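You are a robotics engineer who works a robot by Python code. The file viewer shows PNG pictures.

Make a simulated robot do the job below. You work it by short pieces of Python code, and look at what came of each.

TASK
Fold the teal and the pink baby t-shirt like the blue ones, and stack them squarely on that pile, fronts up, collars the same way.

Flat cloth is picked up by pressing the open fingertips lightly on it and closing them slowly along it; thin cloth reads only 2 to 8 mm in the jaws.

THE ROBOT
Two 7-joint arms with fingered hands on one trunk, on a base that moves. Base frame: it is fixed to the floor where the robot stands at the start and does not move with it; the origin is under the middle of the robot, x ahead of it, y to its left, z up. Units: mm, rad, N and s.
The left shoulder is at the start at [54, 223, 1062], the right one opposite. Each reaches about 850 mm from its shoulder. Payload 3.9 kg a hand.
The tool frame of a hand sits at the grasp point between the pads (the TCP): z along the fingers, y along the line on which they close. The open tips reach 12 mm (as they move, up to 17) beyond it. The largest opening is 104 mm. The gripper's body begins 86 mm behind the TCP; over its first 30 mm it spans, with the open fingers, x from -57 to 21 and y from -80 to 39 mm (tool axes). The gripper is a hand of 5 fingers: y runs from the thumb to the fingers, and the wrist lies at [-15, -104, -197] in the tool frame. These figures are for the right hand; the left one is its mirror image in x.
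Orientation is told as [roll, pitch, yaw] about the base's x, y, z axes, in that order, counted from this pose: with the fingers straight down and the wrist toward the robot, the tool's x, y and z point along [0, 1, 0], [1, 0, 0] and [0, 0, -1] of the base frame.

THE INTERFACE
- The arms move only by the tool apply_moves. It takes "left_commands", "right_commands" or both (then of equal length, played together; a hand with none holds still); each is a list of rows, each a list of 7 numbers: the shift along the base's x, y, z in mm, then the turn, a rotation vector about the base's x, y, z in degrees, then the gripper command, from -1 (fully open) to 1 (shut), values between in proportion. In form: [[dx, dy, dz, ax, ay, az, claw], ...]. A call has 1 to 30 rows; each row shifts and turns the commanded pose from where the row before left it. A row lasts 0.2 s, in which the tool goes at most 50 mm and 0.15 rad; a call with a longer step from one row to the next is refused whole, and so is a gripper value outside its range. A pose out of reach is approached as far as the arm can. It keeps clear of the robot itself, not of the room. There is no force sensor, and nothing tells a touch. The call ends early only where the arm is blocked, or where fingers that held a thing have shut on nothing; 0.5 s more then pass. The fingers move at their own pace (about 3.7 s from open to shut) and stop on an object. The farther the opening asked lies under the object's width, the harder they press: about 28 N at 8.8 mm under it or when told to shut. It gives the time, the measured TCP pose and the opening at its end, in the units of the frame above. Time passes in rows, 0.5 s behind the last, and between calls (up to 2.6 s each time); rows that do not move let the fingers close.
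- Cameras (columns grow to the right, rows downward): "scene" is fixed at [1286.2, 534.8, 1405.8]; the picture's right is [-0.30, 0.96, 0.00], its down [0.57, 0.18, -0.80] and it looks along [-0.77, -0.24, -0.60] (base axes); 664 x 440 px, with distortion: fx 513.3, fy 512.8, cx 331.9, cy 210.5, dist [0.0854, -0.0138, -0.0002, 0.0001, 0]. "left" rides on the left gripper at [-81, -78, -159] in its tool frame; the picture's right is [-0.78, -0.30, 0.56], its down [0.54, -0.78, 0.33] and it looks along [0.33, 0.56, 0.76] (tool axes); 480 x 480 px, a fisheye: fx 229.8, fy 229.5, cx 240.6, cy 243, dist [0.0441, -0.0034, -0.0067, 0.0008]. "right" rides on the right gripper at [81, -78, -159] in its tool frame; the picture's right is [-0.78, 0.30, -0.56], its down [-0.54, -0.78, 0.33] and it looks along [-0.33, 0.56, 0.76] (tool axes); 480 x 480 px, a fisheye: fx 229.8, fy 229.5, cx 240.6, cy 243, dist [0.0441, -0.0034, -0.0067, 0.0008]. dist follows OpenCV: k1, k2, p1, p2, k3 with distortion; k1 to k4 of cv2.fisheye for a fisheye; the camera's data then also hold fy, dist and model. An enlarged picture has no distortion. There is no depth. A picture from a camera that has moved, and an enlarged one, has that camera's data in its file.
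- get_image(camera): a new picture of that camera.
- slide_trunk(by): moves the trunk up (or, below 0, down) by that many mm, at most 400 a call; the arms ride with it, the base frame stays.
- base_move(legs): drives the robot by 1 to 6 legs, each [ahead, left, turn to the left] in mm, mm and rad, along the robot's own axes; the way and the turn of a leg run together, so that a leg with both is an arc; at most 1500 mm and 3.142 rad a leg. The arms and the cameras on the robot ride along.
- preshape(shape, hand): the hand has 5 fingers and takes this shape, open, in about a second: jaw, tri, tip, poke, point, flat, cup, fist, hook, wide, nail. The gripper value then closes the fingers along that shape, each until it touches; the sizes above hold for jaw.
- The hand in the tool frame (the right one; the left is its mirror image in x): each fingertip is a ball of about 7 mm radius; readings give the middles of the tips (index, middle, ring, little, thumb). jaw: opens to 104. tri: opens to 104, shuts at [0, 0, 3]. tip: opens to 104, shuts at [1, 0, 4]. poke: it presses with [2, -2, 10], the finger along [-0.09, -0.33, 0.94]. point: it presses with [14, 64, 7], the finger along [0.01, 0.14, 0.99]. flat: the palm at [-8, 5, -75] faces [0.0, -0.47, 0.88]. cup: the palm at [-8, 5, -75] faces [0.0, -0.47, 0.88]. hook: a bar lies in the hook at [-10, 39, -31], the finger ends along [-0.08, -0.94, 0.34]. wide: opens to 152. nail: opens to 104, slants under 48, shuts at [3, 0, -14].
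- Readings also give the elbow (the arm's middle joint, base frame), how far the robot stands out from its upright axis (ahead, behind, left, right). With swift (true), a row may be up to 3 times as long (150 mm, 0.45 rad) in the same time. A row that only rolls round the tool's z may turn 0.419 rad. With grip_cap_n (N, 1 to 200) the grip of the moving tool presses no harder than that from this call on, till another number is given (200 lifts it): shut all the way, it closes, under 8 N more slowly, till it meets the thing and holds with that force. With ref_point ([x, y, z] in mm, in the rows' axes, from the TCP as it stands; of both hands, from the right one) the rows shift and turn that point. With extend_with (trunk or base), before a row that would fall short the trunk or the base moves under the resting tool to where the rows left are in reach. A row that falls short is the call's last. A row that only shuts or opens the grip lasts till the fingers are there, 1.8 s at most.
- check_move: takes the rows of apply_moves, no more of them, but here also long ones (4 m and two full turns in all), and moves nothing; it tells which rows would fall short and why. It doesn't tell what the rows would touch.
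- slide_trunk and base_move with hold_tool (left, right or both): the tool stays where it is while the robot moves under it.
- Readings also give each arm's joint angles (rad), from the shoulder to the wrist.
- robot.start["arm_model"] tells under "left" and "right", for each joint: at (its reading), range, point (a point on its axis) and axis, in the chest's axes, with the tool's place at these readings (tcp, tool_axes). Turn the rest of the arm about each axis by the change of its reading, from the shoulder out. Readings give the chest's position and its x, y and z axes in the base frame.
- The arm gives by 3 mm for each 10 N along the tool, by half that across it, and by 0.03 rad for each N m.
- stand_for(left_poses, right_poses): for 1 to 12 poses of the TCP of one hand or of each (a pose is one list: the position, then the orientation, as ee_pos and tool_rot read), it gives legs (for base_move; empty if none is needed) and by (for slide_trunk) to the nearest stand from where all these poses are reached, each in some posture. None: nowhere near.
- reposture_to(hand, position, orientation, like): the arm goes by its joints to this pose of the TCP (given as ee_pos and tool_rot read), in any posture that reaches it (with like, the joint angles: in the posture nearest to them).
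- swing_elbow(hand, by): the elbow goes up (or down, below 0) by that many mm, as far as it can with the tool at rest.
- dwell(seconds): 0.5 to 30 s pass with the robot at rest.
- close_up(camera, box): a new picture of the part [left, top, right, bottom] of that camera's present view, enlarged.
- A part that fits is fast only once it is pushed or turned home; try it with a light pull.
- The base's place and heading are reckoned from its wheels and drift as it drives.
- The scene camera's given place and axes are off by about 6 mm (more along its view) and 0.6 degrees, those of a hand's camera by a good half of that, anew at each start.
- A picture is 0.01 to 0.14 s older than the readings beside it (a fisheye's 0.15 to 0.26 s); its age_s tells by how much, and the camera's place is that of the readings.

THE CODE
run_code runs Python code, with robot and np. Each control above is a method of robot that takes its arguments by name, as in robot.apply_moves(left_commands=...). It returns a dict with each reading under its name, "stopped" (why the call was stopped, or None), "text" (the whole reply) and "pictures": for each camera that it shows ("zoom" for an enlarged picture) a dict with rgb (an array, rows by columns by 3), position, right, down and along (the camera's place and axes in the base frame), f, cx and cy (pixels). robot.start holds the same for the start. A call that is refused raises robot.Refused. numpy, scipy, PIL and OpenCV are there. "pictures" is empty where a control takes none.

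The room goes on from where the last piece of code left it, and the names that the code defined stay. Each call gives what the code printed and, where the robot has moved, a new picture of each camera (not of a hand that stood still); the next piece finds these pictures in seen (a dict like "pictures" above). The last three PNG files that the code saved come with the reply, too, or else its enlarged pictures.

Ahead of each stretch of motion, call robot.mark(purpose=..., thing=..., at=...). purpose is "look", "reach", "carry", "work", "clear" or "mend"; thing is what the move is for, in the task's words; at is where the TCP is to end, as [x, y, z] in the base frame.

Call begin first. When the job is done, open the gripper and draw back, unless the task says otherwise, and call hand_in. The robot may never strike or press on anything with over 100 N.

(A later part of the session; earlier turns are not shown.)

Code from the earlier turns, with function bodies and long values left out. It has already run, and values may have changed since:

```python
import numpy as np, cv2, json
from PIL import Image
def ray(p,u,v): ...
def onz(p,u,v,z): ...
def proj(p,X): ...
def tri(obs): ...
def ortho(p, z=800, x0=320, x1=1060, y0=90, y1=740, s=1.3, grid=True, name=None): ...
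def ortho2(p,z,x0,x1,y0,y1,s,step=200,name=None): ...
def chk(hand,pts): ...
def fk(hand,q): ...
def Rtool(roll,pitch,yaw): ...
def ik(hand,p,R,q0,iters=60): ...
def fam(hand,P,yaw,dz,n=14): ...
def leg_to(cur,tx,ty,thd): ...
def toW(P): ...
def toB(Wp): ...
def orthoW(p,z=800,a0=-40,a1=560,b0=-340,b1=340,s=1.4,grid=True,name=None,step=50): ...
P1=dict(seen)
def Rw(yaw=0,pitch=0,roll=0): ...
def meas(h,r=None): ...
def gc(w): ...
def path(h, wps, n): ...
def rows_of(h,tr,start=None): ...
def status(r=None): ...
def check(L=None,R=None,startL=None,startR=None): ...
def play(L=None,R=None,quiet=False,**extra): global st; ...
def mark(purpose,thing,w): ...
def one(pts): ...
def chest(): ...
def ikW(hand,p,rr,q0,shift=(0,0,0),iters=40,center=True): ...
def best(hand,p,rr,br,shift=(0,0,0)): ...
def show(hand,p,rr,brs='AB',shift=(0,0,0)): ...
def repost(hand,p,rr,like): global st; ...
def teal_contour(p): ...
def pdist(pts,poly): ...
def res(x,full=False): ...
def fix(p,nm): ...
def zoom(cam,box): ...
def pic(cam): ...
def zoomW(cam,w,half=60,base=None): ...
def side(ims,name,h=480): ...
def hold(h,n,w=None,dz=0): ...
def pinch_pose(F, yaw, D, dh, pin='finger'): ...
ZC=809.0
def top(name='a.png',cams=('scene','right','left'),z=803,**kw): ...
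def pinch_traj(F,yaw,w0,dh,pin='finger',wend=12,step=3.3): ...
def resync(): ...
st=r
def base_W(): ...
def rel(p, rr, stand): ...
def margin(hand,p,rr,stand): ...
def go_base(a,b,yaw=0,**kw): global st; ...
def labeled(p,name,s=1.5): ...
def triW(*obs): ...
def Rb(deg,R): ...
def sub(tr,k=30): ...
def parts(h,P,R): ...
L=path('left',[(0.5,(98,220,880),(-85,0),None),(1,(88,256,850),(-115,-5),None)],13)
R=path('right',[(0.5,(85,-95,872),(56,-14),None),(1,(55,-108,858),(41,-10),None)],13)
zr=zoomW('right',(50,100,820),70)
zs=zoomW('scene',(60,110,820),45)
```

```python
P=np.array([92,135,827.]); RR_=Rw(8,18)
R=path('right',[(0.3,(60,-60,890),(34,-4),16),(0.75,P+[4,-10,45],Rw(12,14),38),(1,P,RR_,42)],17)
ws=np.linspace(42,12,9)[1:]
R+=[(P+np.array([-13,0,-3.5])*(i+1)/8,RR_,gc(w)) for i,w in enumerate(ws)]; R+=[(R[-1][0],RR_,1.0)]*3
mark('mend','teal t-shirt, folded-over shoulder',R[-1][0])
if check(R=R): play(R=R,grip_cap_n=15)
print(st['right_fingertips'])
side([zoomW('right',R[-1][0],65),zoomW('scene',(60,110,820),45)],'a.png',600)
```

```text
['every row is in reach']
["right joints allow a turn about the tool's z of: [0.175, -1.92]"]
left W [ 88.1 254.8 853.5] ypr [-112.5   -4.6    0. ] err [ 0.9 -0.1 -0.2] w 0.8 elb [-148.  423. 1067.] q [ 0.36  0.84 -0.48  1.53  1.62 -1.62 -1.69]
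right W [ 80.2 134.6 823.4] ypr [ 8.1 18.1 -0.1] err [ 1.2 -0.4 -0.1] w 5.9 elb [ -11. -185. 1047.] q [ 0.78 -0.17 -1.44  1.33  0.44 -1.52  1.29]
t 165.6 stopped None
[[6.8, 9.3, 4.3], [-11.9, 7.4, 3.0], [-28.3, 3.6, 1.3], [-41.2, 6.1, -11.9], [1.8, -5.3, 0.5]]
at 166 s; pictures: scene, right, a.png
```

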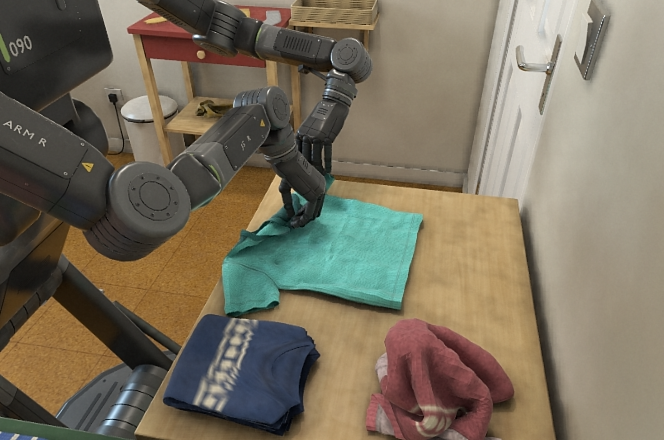

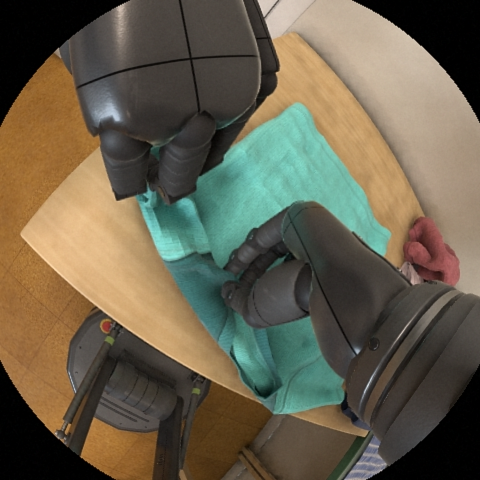

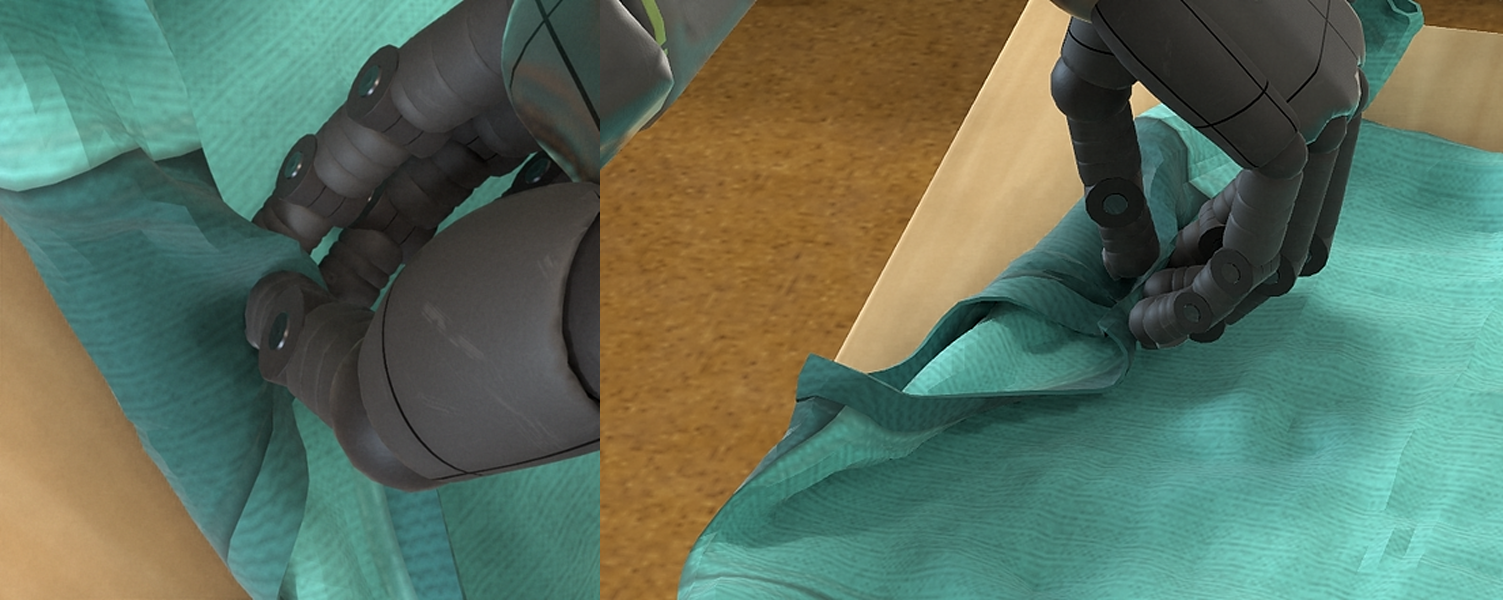

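```python
R=path('right',[(0.25,(62,140,848),(10,10),None),(0.45,(25,152,848),(10,0),None),(0.62,(-8,160,826),(10,-8),None),(0.8,(-22,160,828),(10,-8),30),(1,(-25,150,872),(14,-4),40)],18)
L=path('left',[(0.6,(78,268,832),(-116,-5),None),(1,(78,270,826),(-116,-5),None)],18)
mark('mend','teal t-shirt, turn shoulder flat',R[-1][0])
if check(L,R): play(L,R)
side([zoomW('scene',(120,80,810),90)],'b.png',700)
top('a.png',z=805,a0=-80,a1=360,b0=-160,b1=320,s=1.3,step=50,cams=('scene','right'))
```

```text
['every row is in reach']
["left joints allow a turn about the tool's z of: [1.745, -3.316]", "right joints allow a turn about the tool's z of: [0.0, -2.967]"]
left W [ 78.2 269.7 826.5] ypr [-116.    -5.2    0. ] err [ 0.2 -0.3  0.5] w 0.8 elb [-150.  422. 1063.] q [ 0.35  0.83 -0.5   1.44  1.61 -1.63 -1.82]
right W [-24.5 149.7 871.5] ypr [14.  -4.   0.1] err [ 0.5 -0.3 -0.5] w 39.5 elb [ -77. -186.  996.] q [ 0.54 -0.17 -1.62  1.76 -0.17 -1.77  1.38]
t 169.7 stopped None
at 170 s; pictures: scene, right, left, b.png, a.png
```

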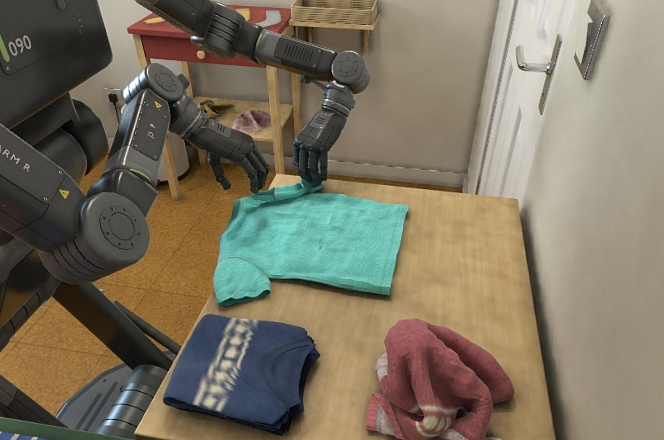

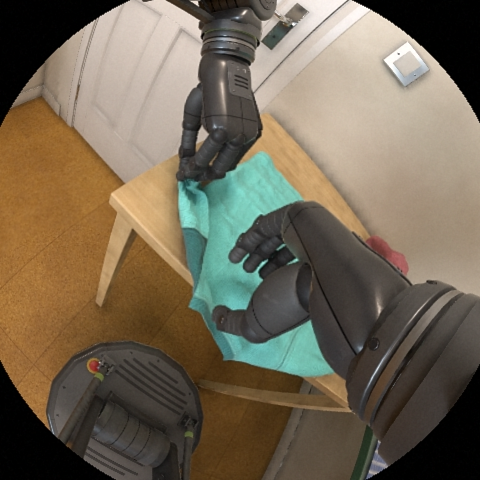

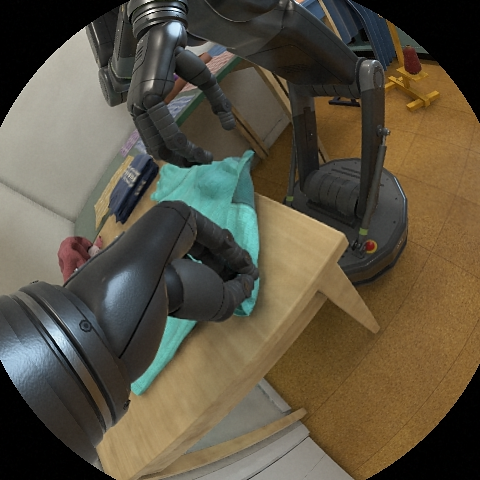

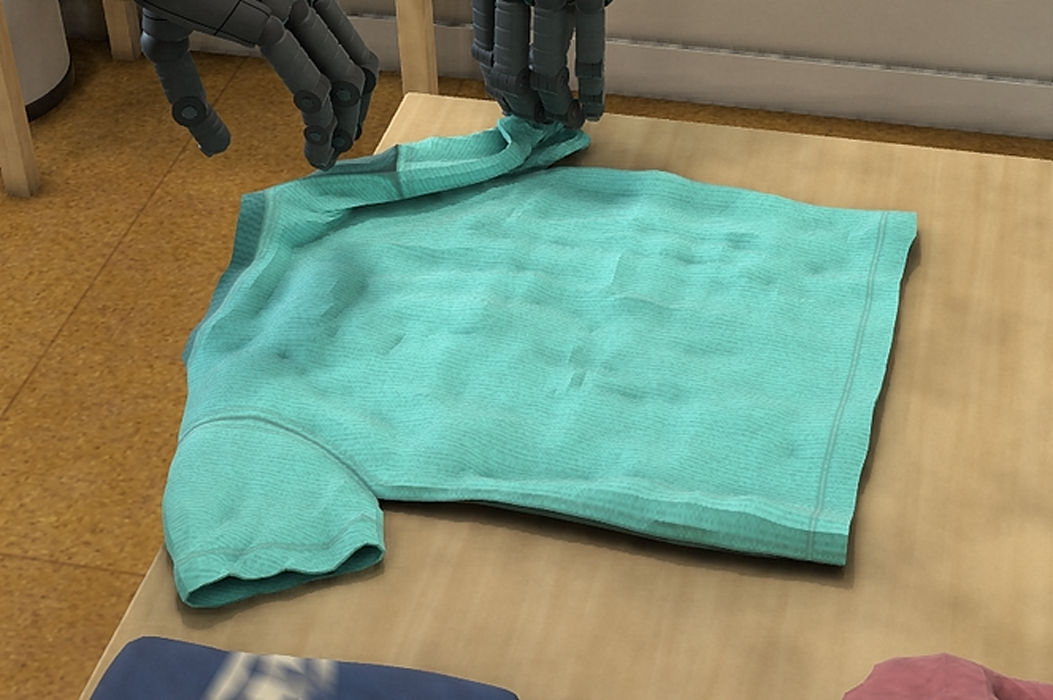

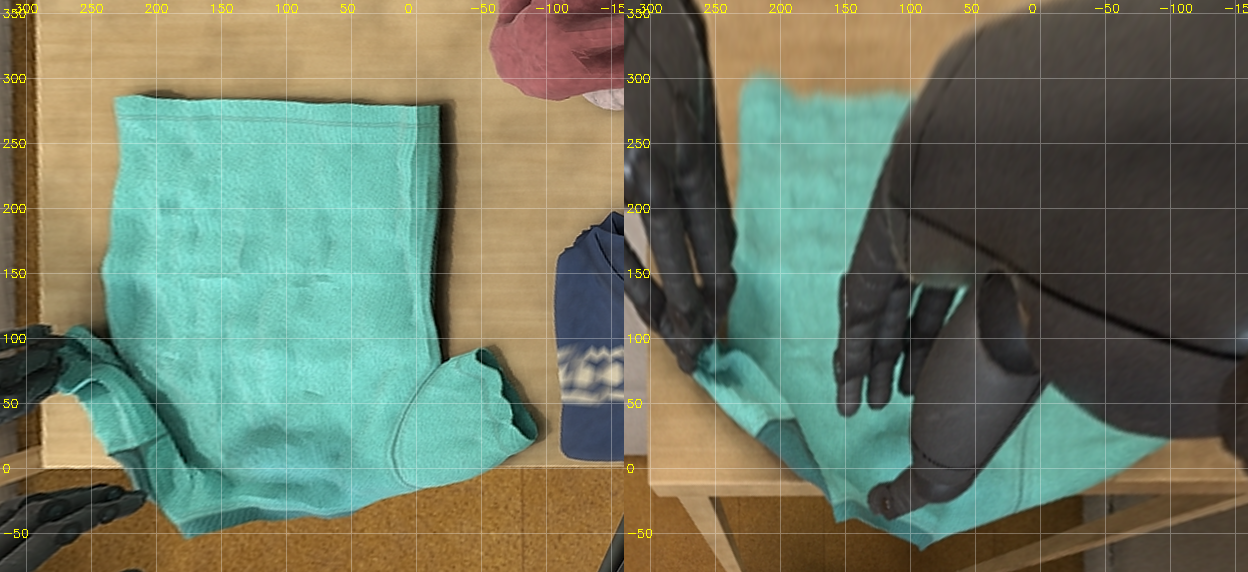

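```python
L=path('left',[(0.35,(68,274,824),(-116,-5),30),(0.6,(58,284,850),(-116,-3),38),(1,(110,290,905),(-116,0),42)],14)
R=path('right',[(0.45,(110,120,890),(18,0),44),(0.8,(215,105,850),(20,0),44),(1,(225,105,812),(20,-0.7),44)],14)
mark('mend','teal t-shirt, slide onto table',(297,100,812))
R2=[(np.array([225+72*s,105-5*s,812]),R[-1][1],R[-1][2]) for s in(0,0.08,0.24,0.44,0.64,0.82,0.95,1)]
R2+=[(np.array([297,100,z]),R[-1][1],R[-1][2]) for z in(822,842)]+[(np.array(p,float),Rw(y,0),R[-1][2]) for p,y in(((288,92,866),24),((270,75,885),30),((245,50,897),37),((220,22,902),44))]
L2=[L[-1]]*len(R2)
if check(L+L2,R+R2): play(L+L2,R+R2)
side([zoomW('scene',(180,80,810),90)],'b.png',700)
top('a.png',z=805,a0=-40,a1=400,b0=-160,b1=340,s=1.2,step=50)
```

```text
['every row is in reach']
["left joints allow a turn about the tool's z of: [1.745, -3.665]", "right joints allow a turn about the tool's z of: [2.269, -1.745]"]
left W [111.1 289.7 905. ] ypr [-1.159e+02 -1.000e-01  0.000e+00] err [ 1.1 -0.3  0. ] w 41.0 elb [-128.  434. 1092.] q [ 0.49  0.89 -0.48  1.52  1.62 -1.75 -1.69]
right W [220.6  22.1 902.1] ypr [43.8 -0.2  0.2] err [0.6 0.1 0.1] w 42.8 elb [  46. -345. 1131.] q [ 1.11  0.32 -1.5   1.58  0.76 -0.94  0.63]
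t 176.2 stopped None
at 176 s; pictures: scene, right, left, b.png, a.png
```

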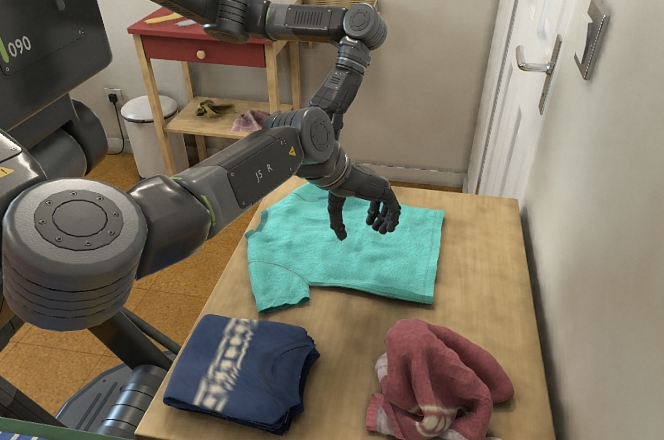

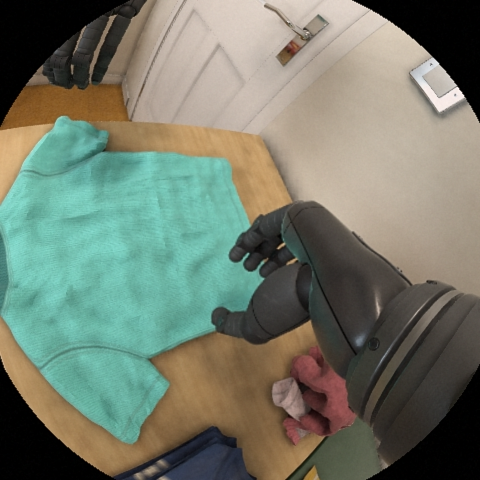

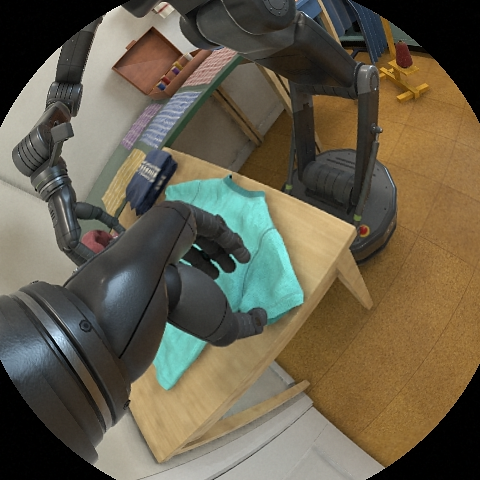

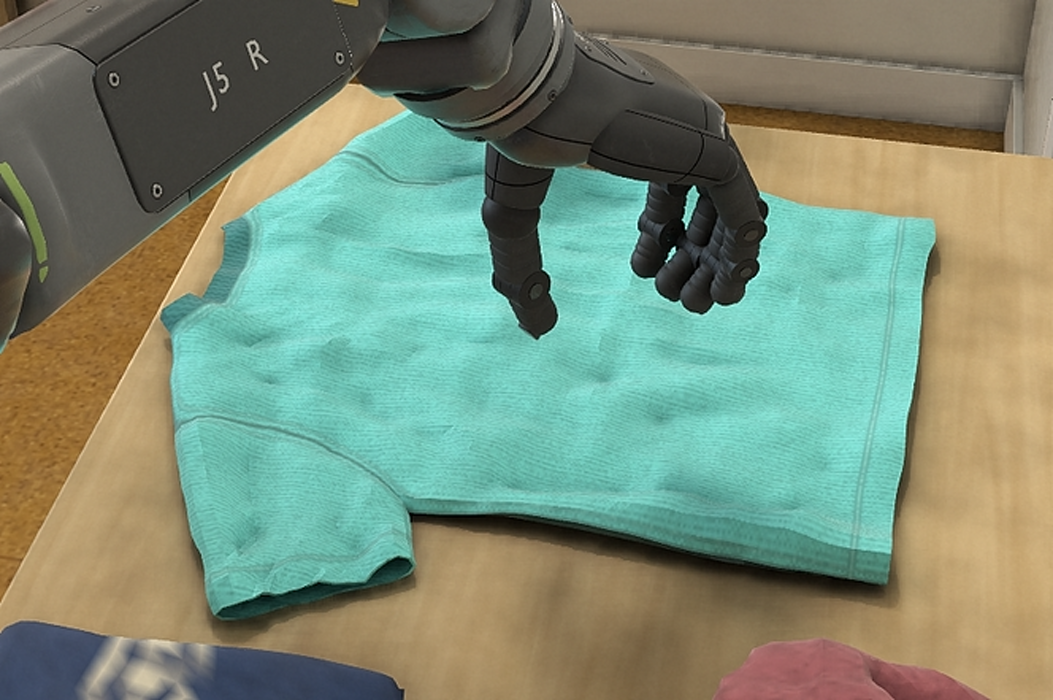

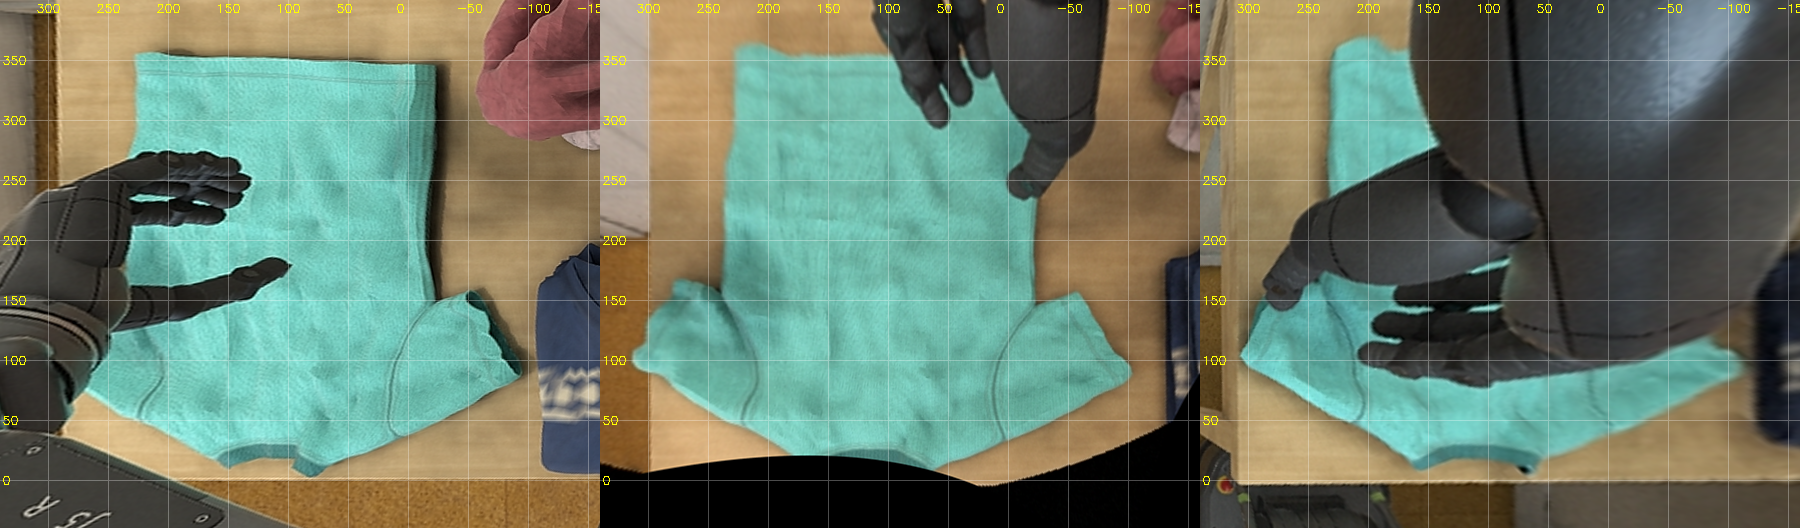

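```python
keys={'Rside':[('left',(112,-62,811),(-59,0)),('left',(112,112,830),(-115,-10)),('right',(318,-5,811),(90,0)),('right',(318,75,825),(90,15))],
 'Lside':[('right',(120,275,811),(62,0)),('right',(120,104,835),(115,-10)),('left',(318,205,811),(-90,0)),('left',(318,130,825),(-90,15))],
 'half':[('left',(35,160,811),(-38,0)),('right',(35,55,811),(38,0)),('left',(180,160,940),(-35,5)),('left',(325,152,840),(-35,15)),('right',(325,47,840),(35,15))],
 'carry':[('left',(260,150,812),(-90,-30)),('right',(260,50,812),(90,-30))]}
for stand in[(-190,85,0,0),(-190,105,0,0),(-170,105,0,0),(-210,105,0,-60)]:
    print(stand,{k:[margin(h,p,rr,stand) for h,p,rr in v] for k,v in keys.items()})
```

```text
(-190, 85, 0, 0) {'Rside': [0.55, 0.87, 0.79, 0.54], 'Lside': [0.42, 0.88, 0.83, 0.63], 'half': [0.26, 0.31, 0.37, 0.78, 0.71], 'carry': [0.81, 0.77]}
(-190, 105, 0, 0) {'Rside': [0.49, 0.89, 0.82, 0.59], 'Lside': [0.48, 0.91, 0.8, 0.58], 'half': [0.28, 0.29, 0.39, 0.73, 0.76], 'carry': [0.78, 0.8]}
(-170, 105, 0, 0) {'Rside': [0.49, 0.82, 0.89, 0.65], 'Lside': [0.48, 0.83, 0.86, 0.63], 'half': [0.25, 0.26, 0.32, 0.77, 0.8], 'carry': [0.83, 0.85]}
(-210, 105, 0, -60) {'Rside': [0.49, 0.82, 0.85, 0.6], 'Lside': [0.49, 0.85, 0.82, 0.59], 'half': [0.15, 0.15, 0.39, 0.74, 0.77], 'carry': [0.84, 0.86]}
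at 176 s; pictures: none, as the robot has not moved
```

```python
pl=pic('left')
a=orthoW(pl,0,-600,200,-400,450,s=0.8,step=100); b=orthoW(fix(P1['right'],'right'),0,-600,200,-400,450,s=0.8,step=100)
Image.fromarray(np.hstack([a,b])).save('a.png')
z=zoom('left',[270,130,420,320]); im=z['rgb'].copy()
a0,b0,_=base_W()
for rad,zz,col in((265,20,(255,0,0)),(265,180,(0,255,0))):
    t=np.linspace(0,6.28,80); uv=proj(z,toB(np.stack([a0+rad*np.cos(t),b0+rad*np.sin(t),0*t+zz],-1)))
    for u,v in uv: cv2.circle(im,(int(u),int(v)),1,col,-1)
Image.fromarray(im).save('b.png')
```

```text
at 176 s; pictures: a.png, b.png
```

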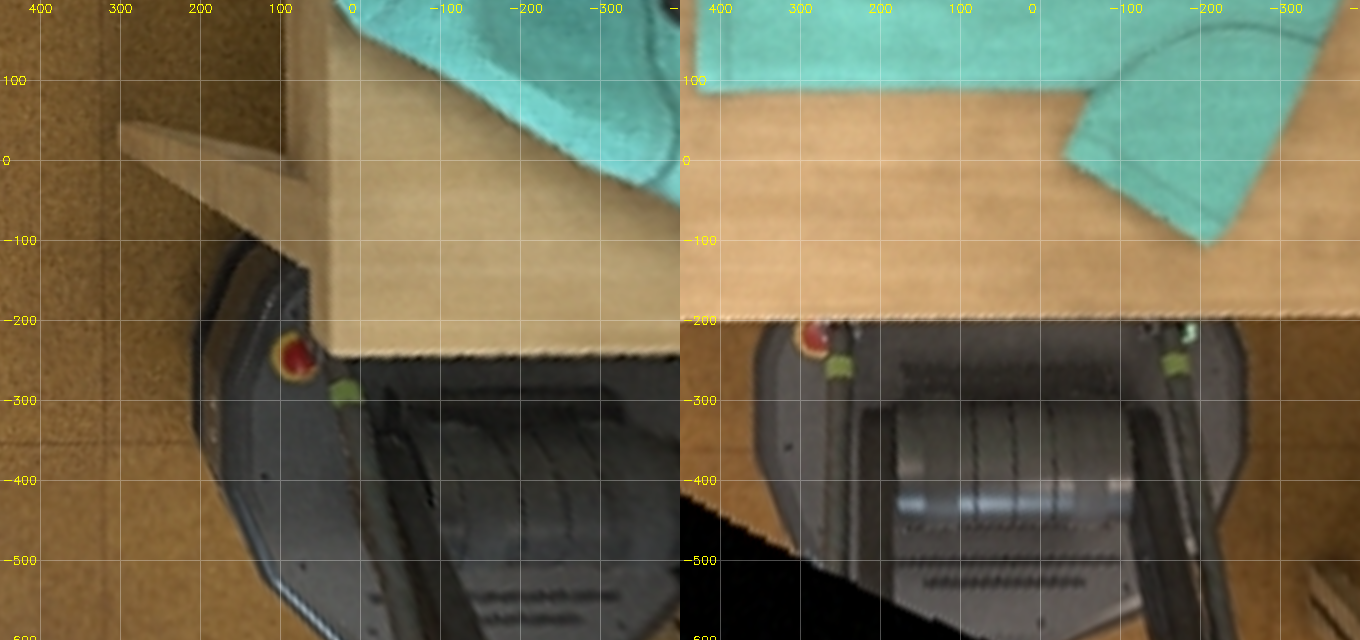

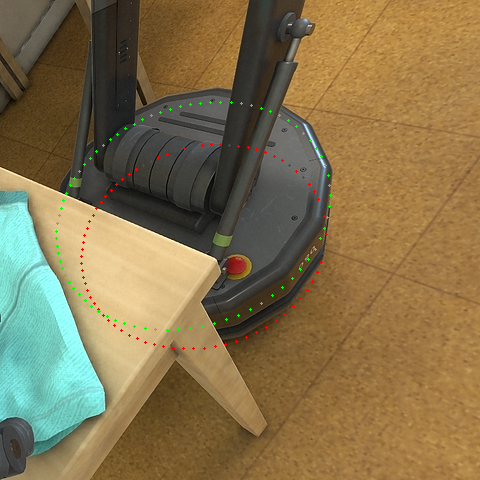

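```python
mark('reach','teal t-shirt, right side',(318,0,812))
go_base(-205,75)
R=path('right',[(1,(316,-15,868),(90,0),42)],20); L=path('left',[(0.5,(120,170,910),(-80,0),42),(1,(118,-62,868),(-59,0),42)],20)
if check(L,R): play(L,R)
top('a.png',z=806,a0=-40,a1=400,b0=-160,b1=260,s=1.4,step=20)
side([zoomW('left',(125,-70,810),70),zoomW('right',(310,-20,810),70)],'b.png',600)
```

```text
['clock: 178.2', 'trunk travel left (down, up): [-385.0, 6.0]', 'robot x, y, heading: [658.2, -50.2, 1.68]', 'stands out: [540.0, 300.0, 550.0, 370.0]', 'chest position: [659.8, -78.5, 1270.8]', 'chest axes: [[-0.1088, 0.9941, -0.0018], [-0.9941, -0.1088, -0.0014], [-0.0016, 0.0017, 1.0]]'] None
base [-207.3   74.4    0.5]
['every row is in reach']
["left joints allow a turn about the tool's z of: [2.094, -0.524]", "right joints allow a turn about the tool's z of: [3.665, -0.698]"]
left W [118.8 -62.3 868.3] ypr [-59.    0.1   0.2] err [ 0.8 -0.3  0.3] w 41.0 elb [-64. 287. 973.] q [ 0.39  0.02 -1.    1.77  0.32 -1.3   0.06]
right W [315.4 -15.8 867.7] ypr [90.  -0.2  0. ] err [-0.6 -0.8 -0.3] w 42.0 elb [  78. -273. 1138.] q [ 1.1   0.46 -1.37  1.06  1.82 -1.03 -1.19]
t 183.3 stopped None
at 183 s; pictures: scene, right, left, a.png, b.png
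```

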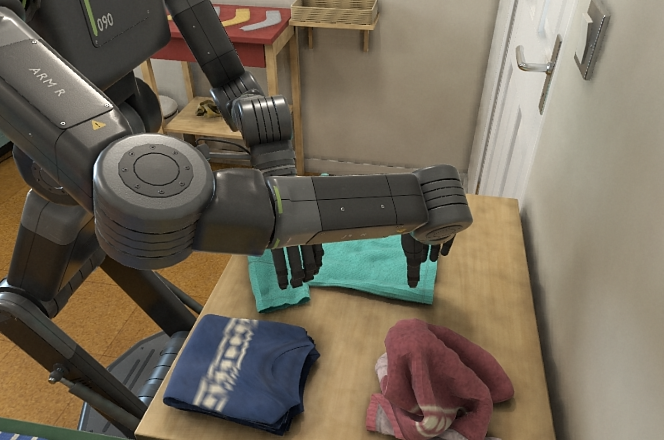

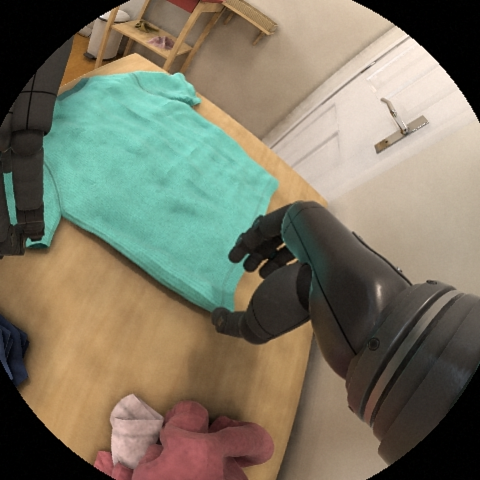

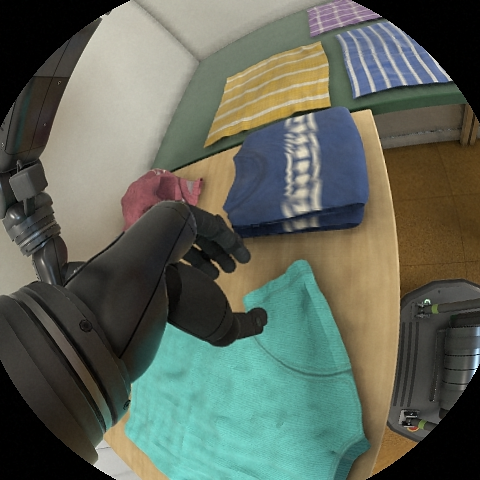

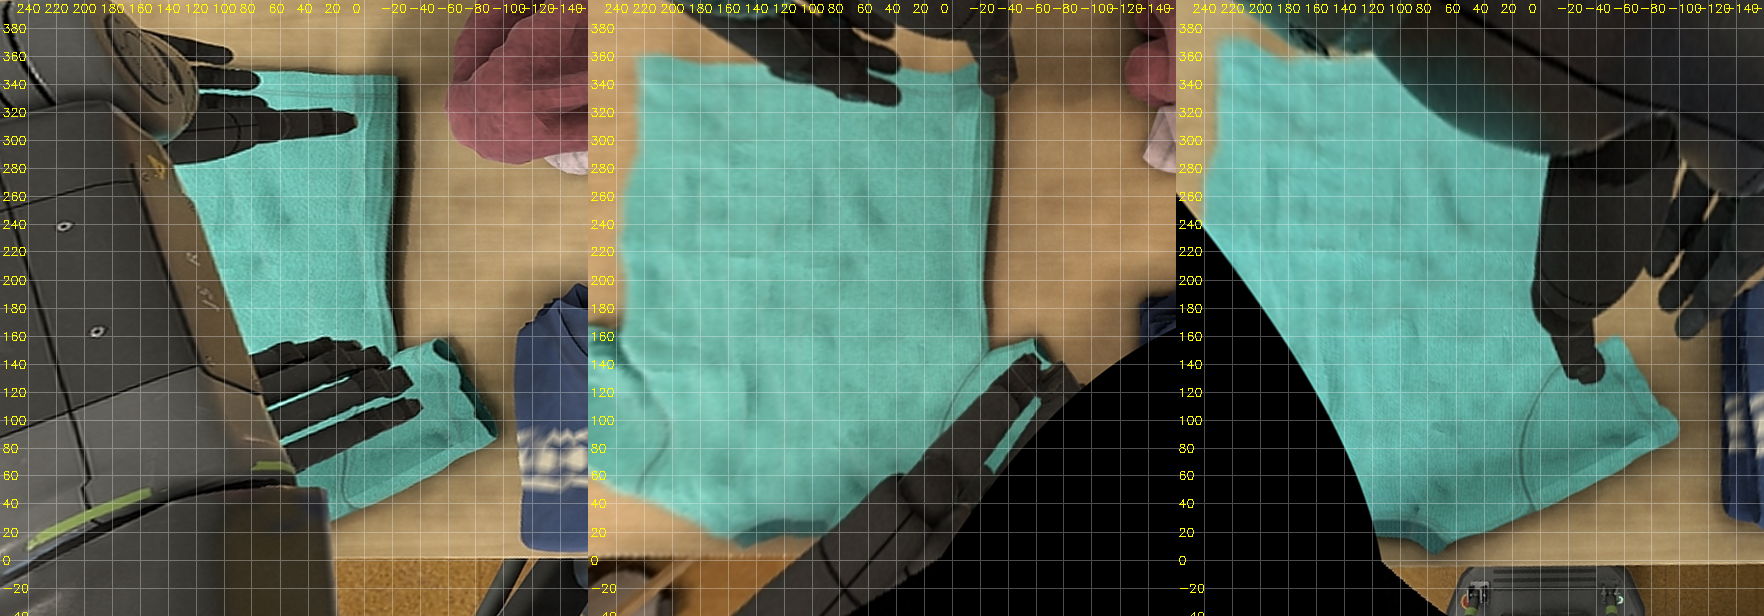

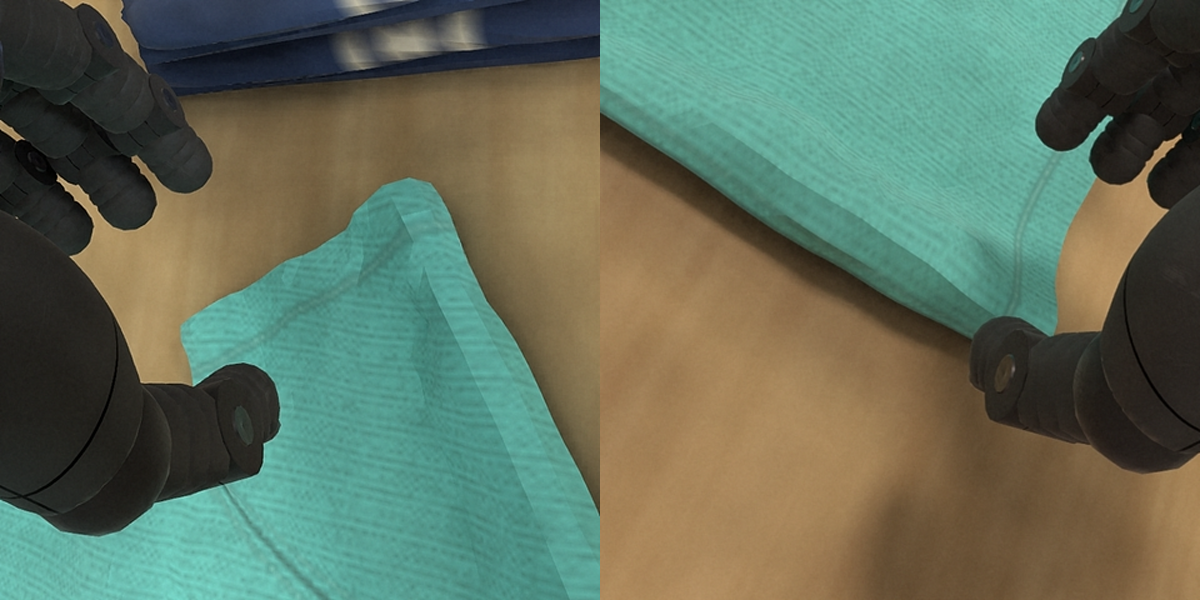

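```python
FL=np.array([100,-56,ZC-1.8]); FR=np.array([316,5,ZC-1.8])
PL,RL=pinch_pose(FL,-60,52,-0.6,'thumb'); PR,RR_=pinch_pose(FR,90,54,1.0,'finger')
L=path('left',[(0.6,PL+[0,0,18],RL,38),(1,PL,RL,38)],7); R=path('right',[(0.6,PR+[0,0,18],RR_,40),(1,PR,RR_,40)],7)
L+=[L[-1]]*2; R+=[R[-1]]
L+=pinch_traj(FL,-60,38,-0.5,'thumb'); R+=pinch_traj(FR,90,40,0.8,'finger'); print(len(L),len(R))
mark('work','teal t-shirt, pinch right side',R[-1][0])
if check(L,R): play(L,R,grip_cap_n=15)
print(st['left_fingertips'],st['right_fingertips'])
side([zoomW('left',L[-1][0],65),zoomW('right',R[-1][0],65)],'b.png',600)
top('a.png',z=806,a0=-40,a1=400,b0=-160,b1=260,s=1.4,step=20,cams=('right','left'))
```

```text
19 19
['every row is in reach']
["left joints allow a turn about the tool's z of: [1.92, -0.524]", "right joints allow a turn about the tool's z of: [0.524, -0.349]"]
left W [102.3 -61.  811.5] ypr [-60.1  -0.2  -0.1] err [-0.1 -0.7  0.8] w 5.5 elb [-87. 299. 963.] q [ 0.32  0.05 -1.04  1.68  0.29 -1.14  0.02]
right W [315.2  -5.5 812.3] ypr [90.  -3.4  0. ] err [-0.8 -0.3  1.8] w 6.5 elb [  72. -244. 1107.] q [ 1.    0.36 -1.33  0.86  1.88 -1.   -1.39]
t 187.5 stopped None
[[-5.4, 6.9, 2.6], [11.4, 6.5, 2.7], [27.8, 5.6, 0.0], [43.1, 8.5, -12.0], [0.1, -0.2, -0.8]] [[5.4, 9.6, 4.1], [-10.7, 7.0, 1.9], [-28.2, 5.6, 0.9], [-42.4, 8.1, -11.9], [0.9, -4.4, 0.2]]
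at 188 s; pictures: scene, right, left, b.png, a.png
```

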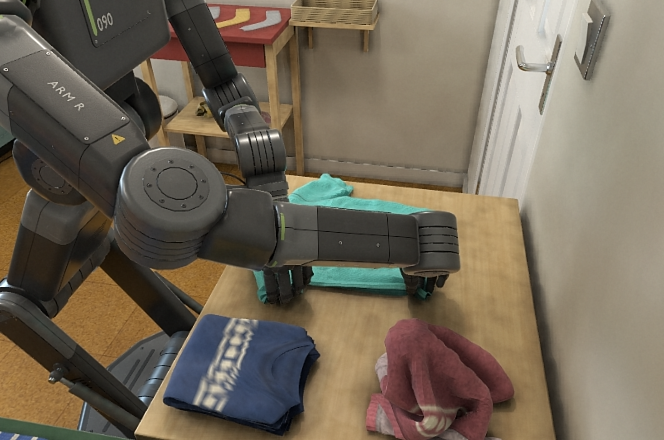

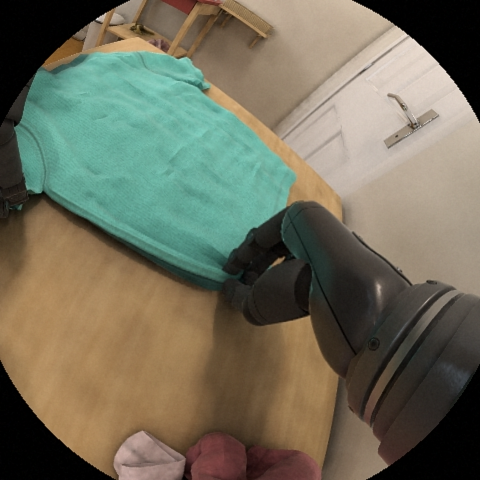

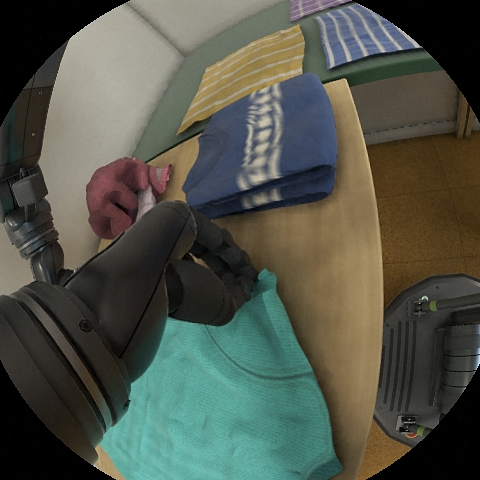

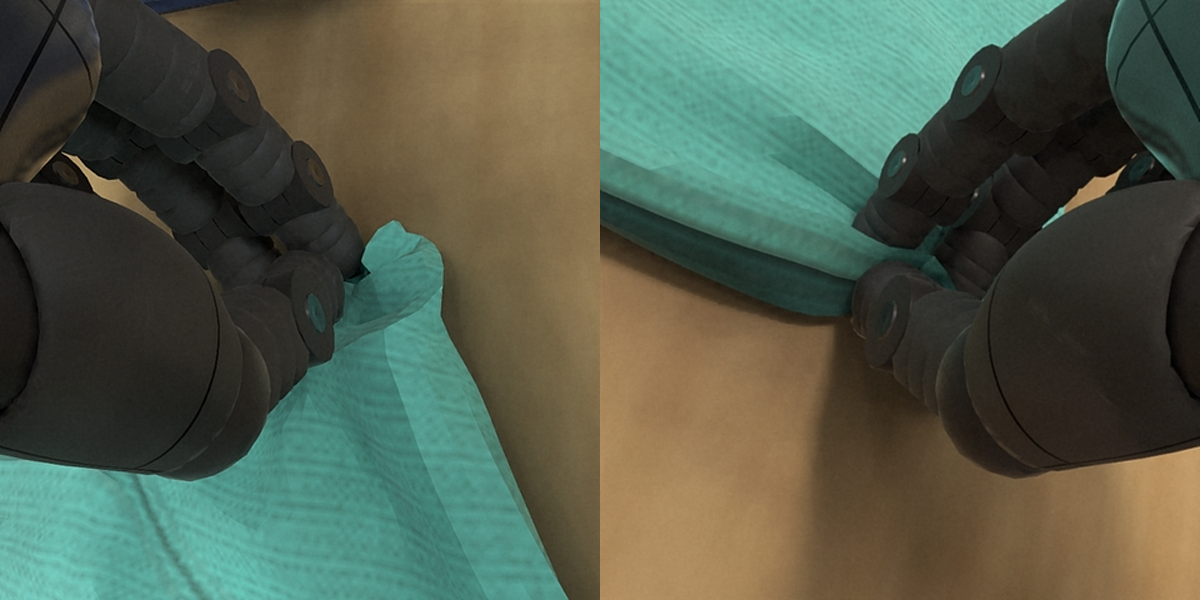

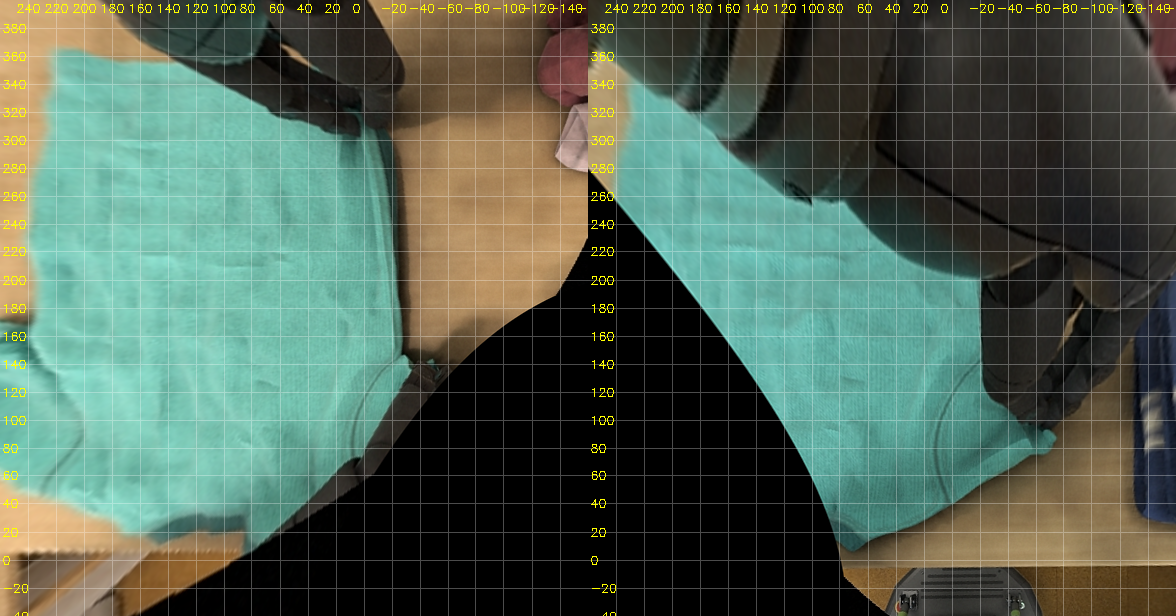

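```python
R=path('right',[(0.25,(316,0,827),(90,0),None),(0.55,(316,25,841),(90,6),None),(0.8,(316,48,835),(90,13),None),(1,(316,59,824),(90,18),None)],18)
L=path('left',[(0.25,(102,-42,862),(-73,-2),None),(0.55,(102,25,888),(-90,-6),None),(0.8,(103,85,865),(-106,-10),None),(1,(104,113,830),(-116,-14),None)],18)
mark('work','teal t-shirt, fold right side',L[-1][0])
if check(L,R): play(L,R)
top('a.png',z=808,a0=-40,a1=400,b0=-100,b1=320,s=1.4,step=20)
side([zoomW('scene',(180,80,810),80)],'b.png',700)
```

```text
['every row is in reach']
["left joints allow a turn about the tool's z of: [2.269, -2.443]", "right joints allow a turn about the tool's z of: [2.094, -0.349]"]
left W [104.  112.6 830.6] ypr [-1.16e+02 -1.40e+01  1.00e-01] err [ 0.  -0.4  0.6] w 1.1 elb [ -47.  439. 1018.] q [ 0.5   0.49 -0.9   1.58  1.56 -1.32 -1.38]
right W [314.9  59.4 824. ] ypr [89.8 18.1  0.1] err [-1.1  0.4  0. ] w 2.7 elb [ 107. -161. 1144.] q [ 1.18  0.1  -1.6   0.81  1.6  -1.04 -0.93]
t 192.9 stopped None
at 195 s; pictures: scene, right, left, a.png, b.png
```

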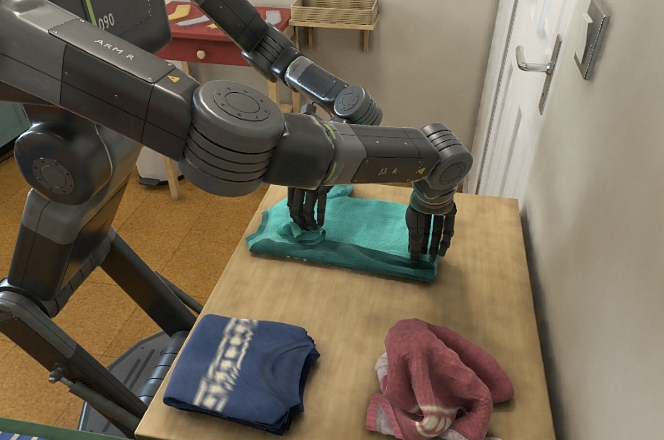

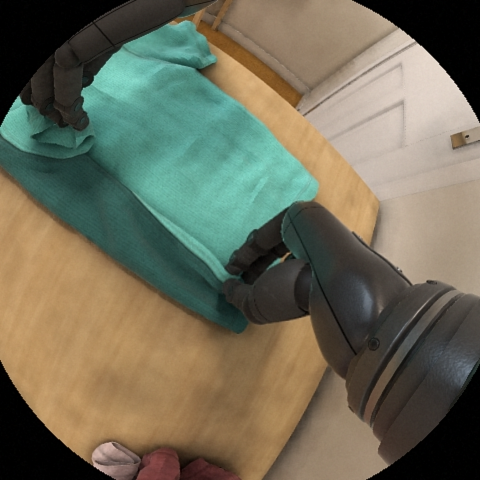

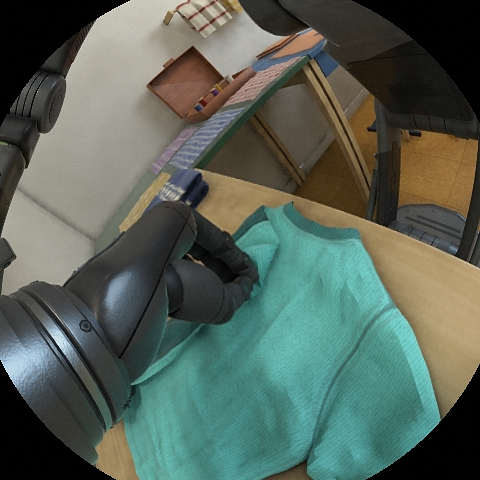

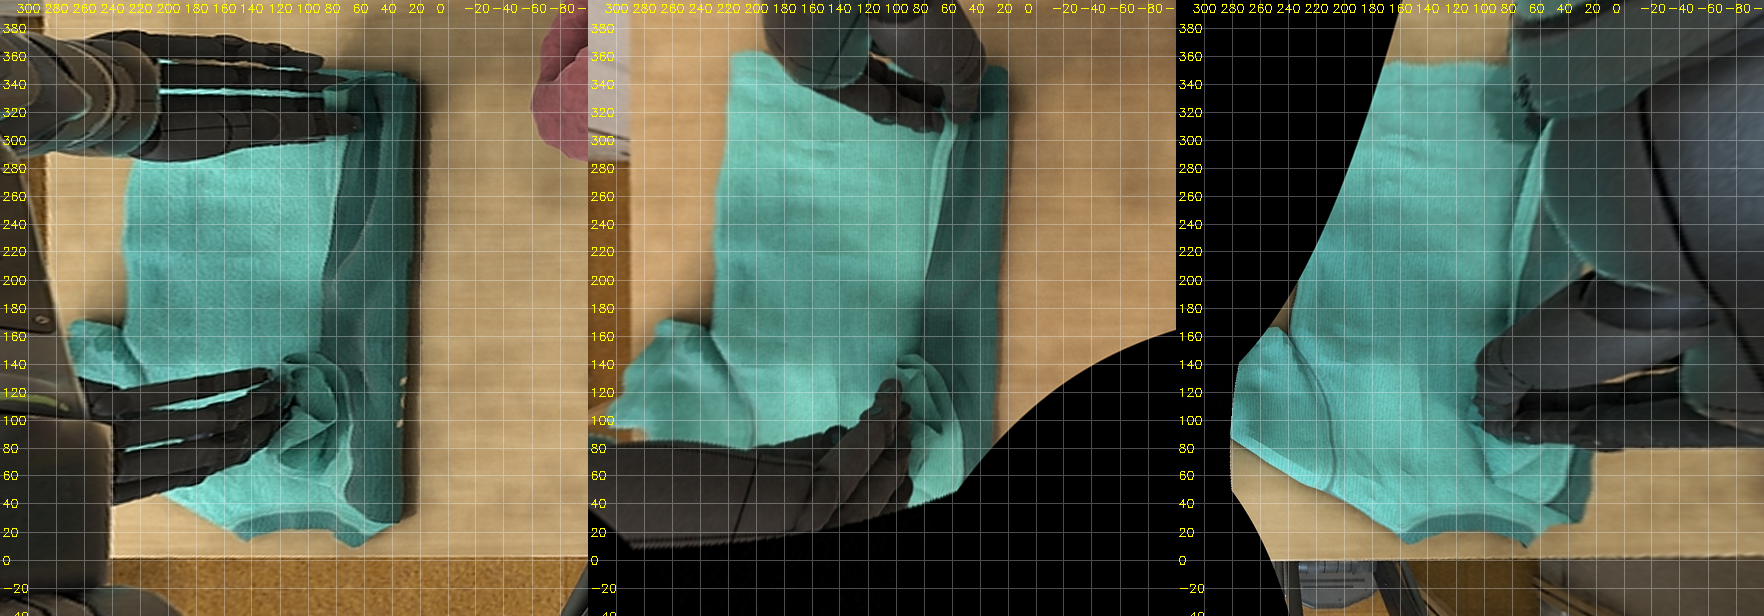

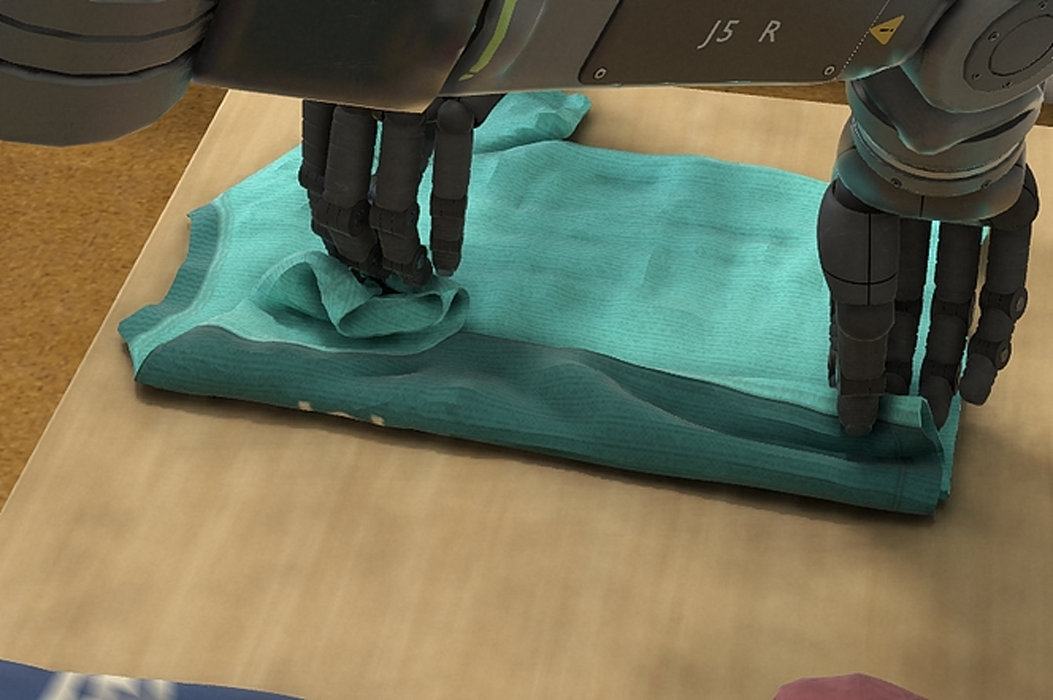

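```python
R=path('right',[(0.2,(316,66,823),(90,18),None),(0.55,(316,82,821),(90,14),28),(0.78,(314,98,840),(90,8),36),(1,(295,100,880),(86,2),40)],15)
L=path('left',[(0.2,(104,126,828),(-116,-14),None),(0.55,(98,140,832),(-116,-6),28),(0.78,(98,160,856),(-114,-2),36),(1,(125,215,895),(-106,0),40)],15)
mark('clear','teal t-shirt, right side',L[-1][0])
if check(L,R): play(L,R,quiet=True)
L=path('left',[(0.5,(270,250,895),(-94,0),40),(0.8,(314,218,870),(-90,0),40),(1,(316,214,866),(-90,0),40)],15)
R=path('right',[(0.35,(190,105,900),(76,0),40),(0.7,(125,200,895),(66,0),40),(1,(120,268,868),(64,0),38)],15)
mark('reach','teal t-shirt, left side',R[-1][0])
if check(L,R): play(L,R)
top('a.png',z=806,a0=-40,a1=400,b0=-40,b1=340,s=1.5,step=20)
side([zoomW('left',(310,220,810),70),zoomW('right',(125,270,810),70)],'b.png',600)
```

```text
['every row is in reach']
["left joints allow a turn about the tool's z of: [2.793, -2.793]", "right joints allow a turn about the tool's z of: [2.967, -0.698]"]
['every row is in reach']
["left joints allow a turn about the tool's z of: [0.698, -1.745]", "right joints allow a turn about the tool's z of: [1.047, -1.571]"]
left W [315.3 213.2 866.2] ypr [-90.1  -0.2  -0.2] err [-0.7 -0.8  0.2] w 39.1 elb [  43.  413. 1082.] q [ 0.87  0.4  -0.81  1.03  1.43 -1.34 -1.27]
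right W [119.7 268.6 868. ] ypr [63.9  0.  -0.2] err [-0.3  0.6 -0. ] w 38.2 elb [  78. -135. 1090.] q [ 0.99  0.03 -1.62  1.59  0.64 -0.97  0.6 ]
t 202.5 stopped None
at 203 s; pictures: scene, right, left, a.png, b.png
```

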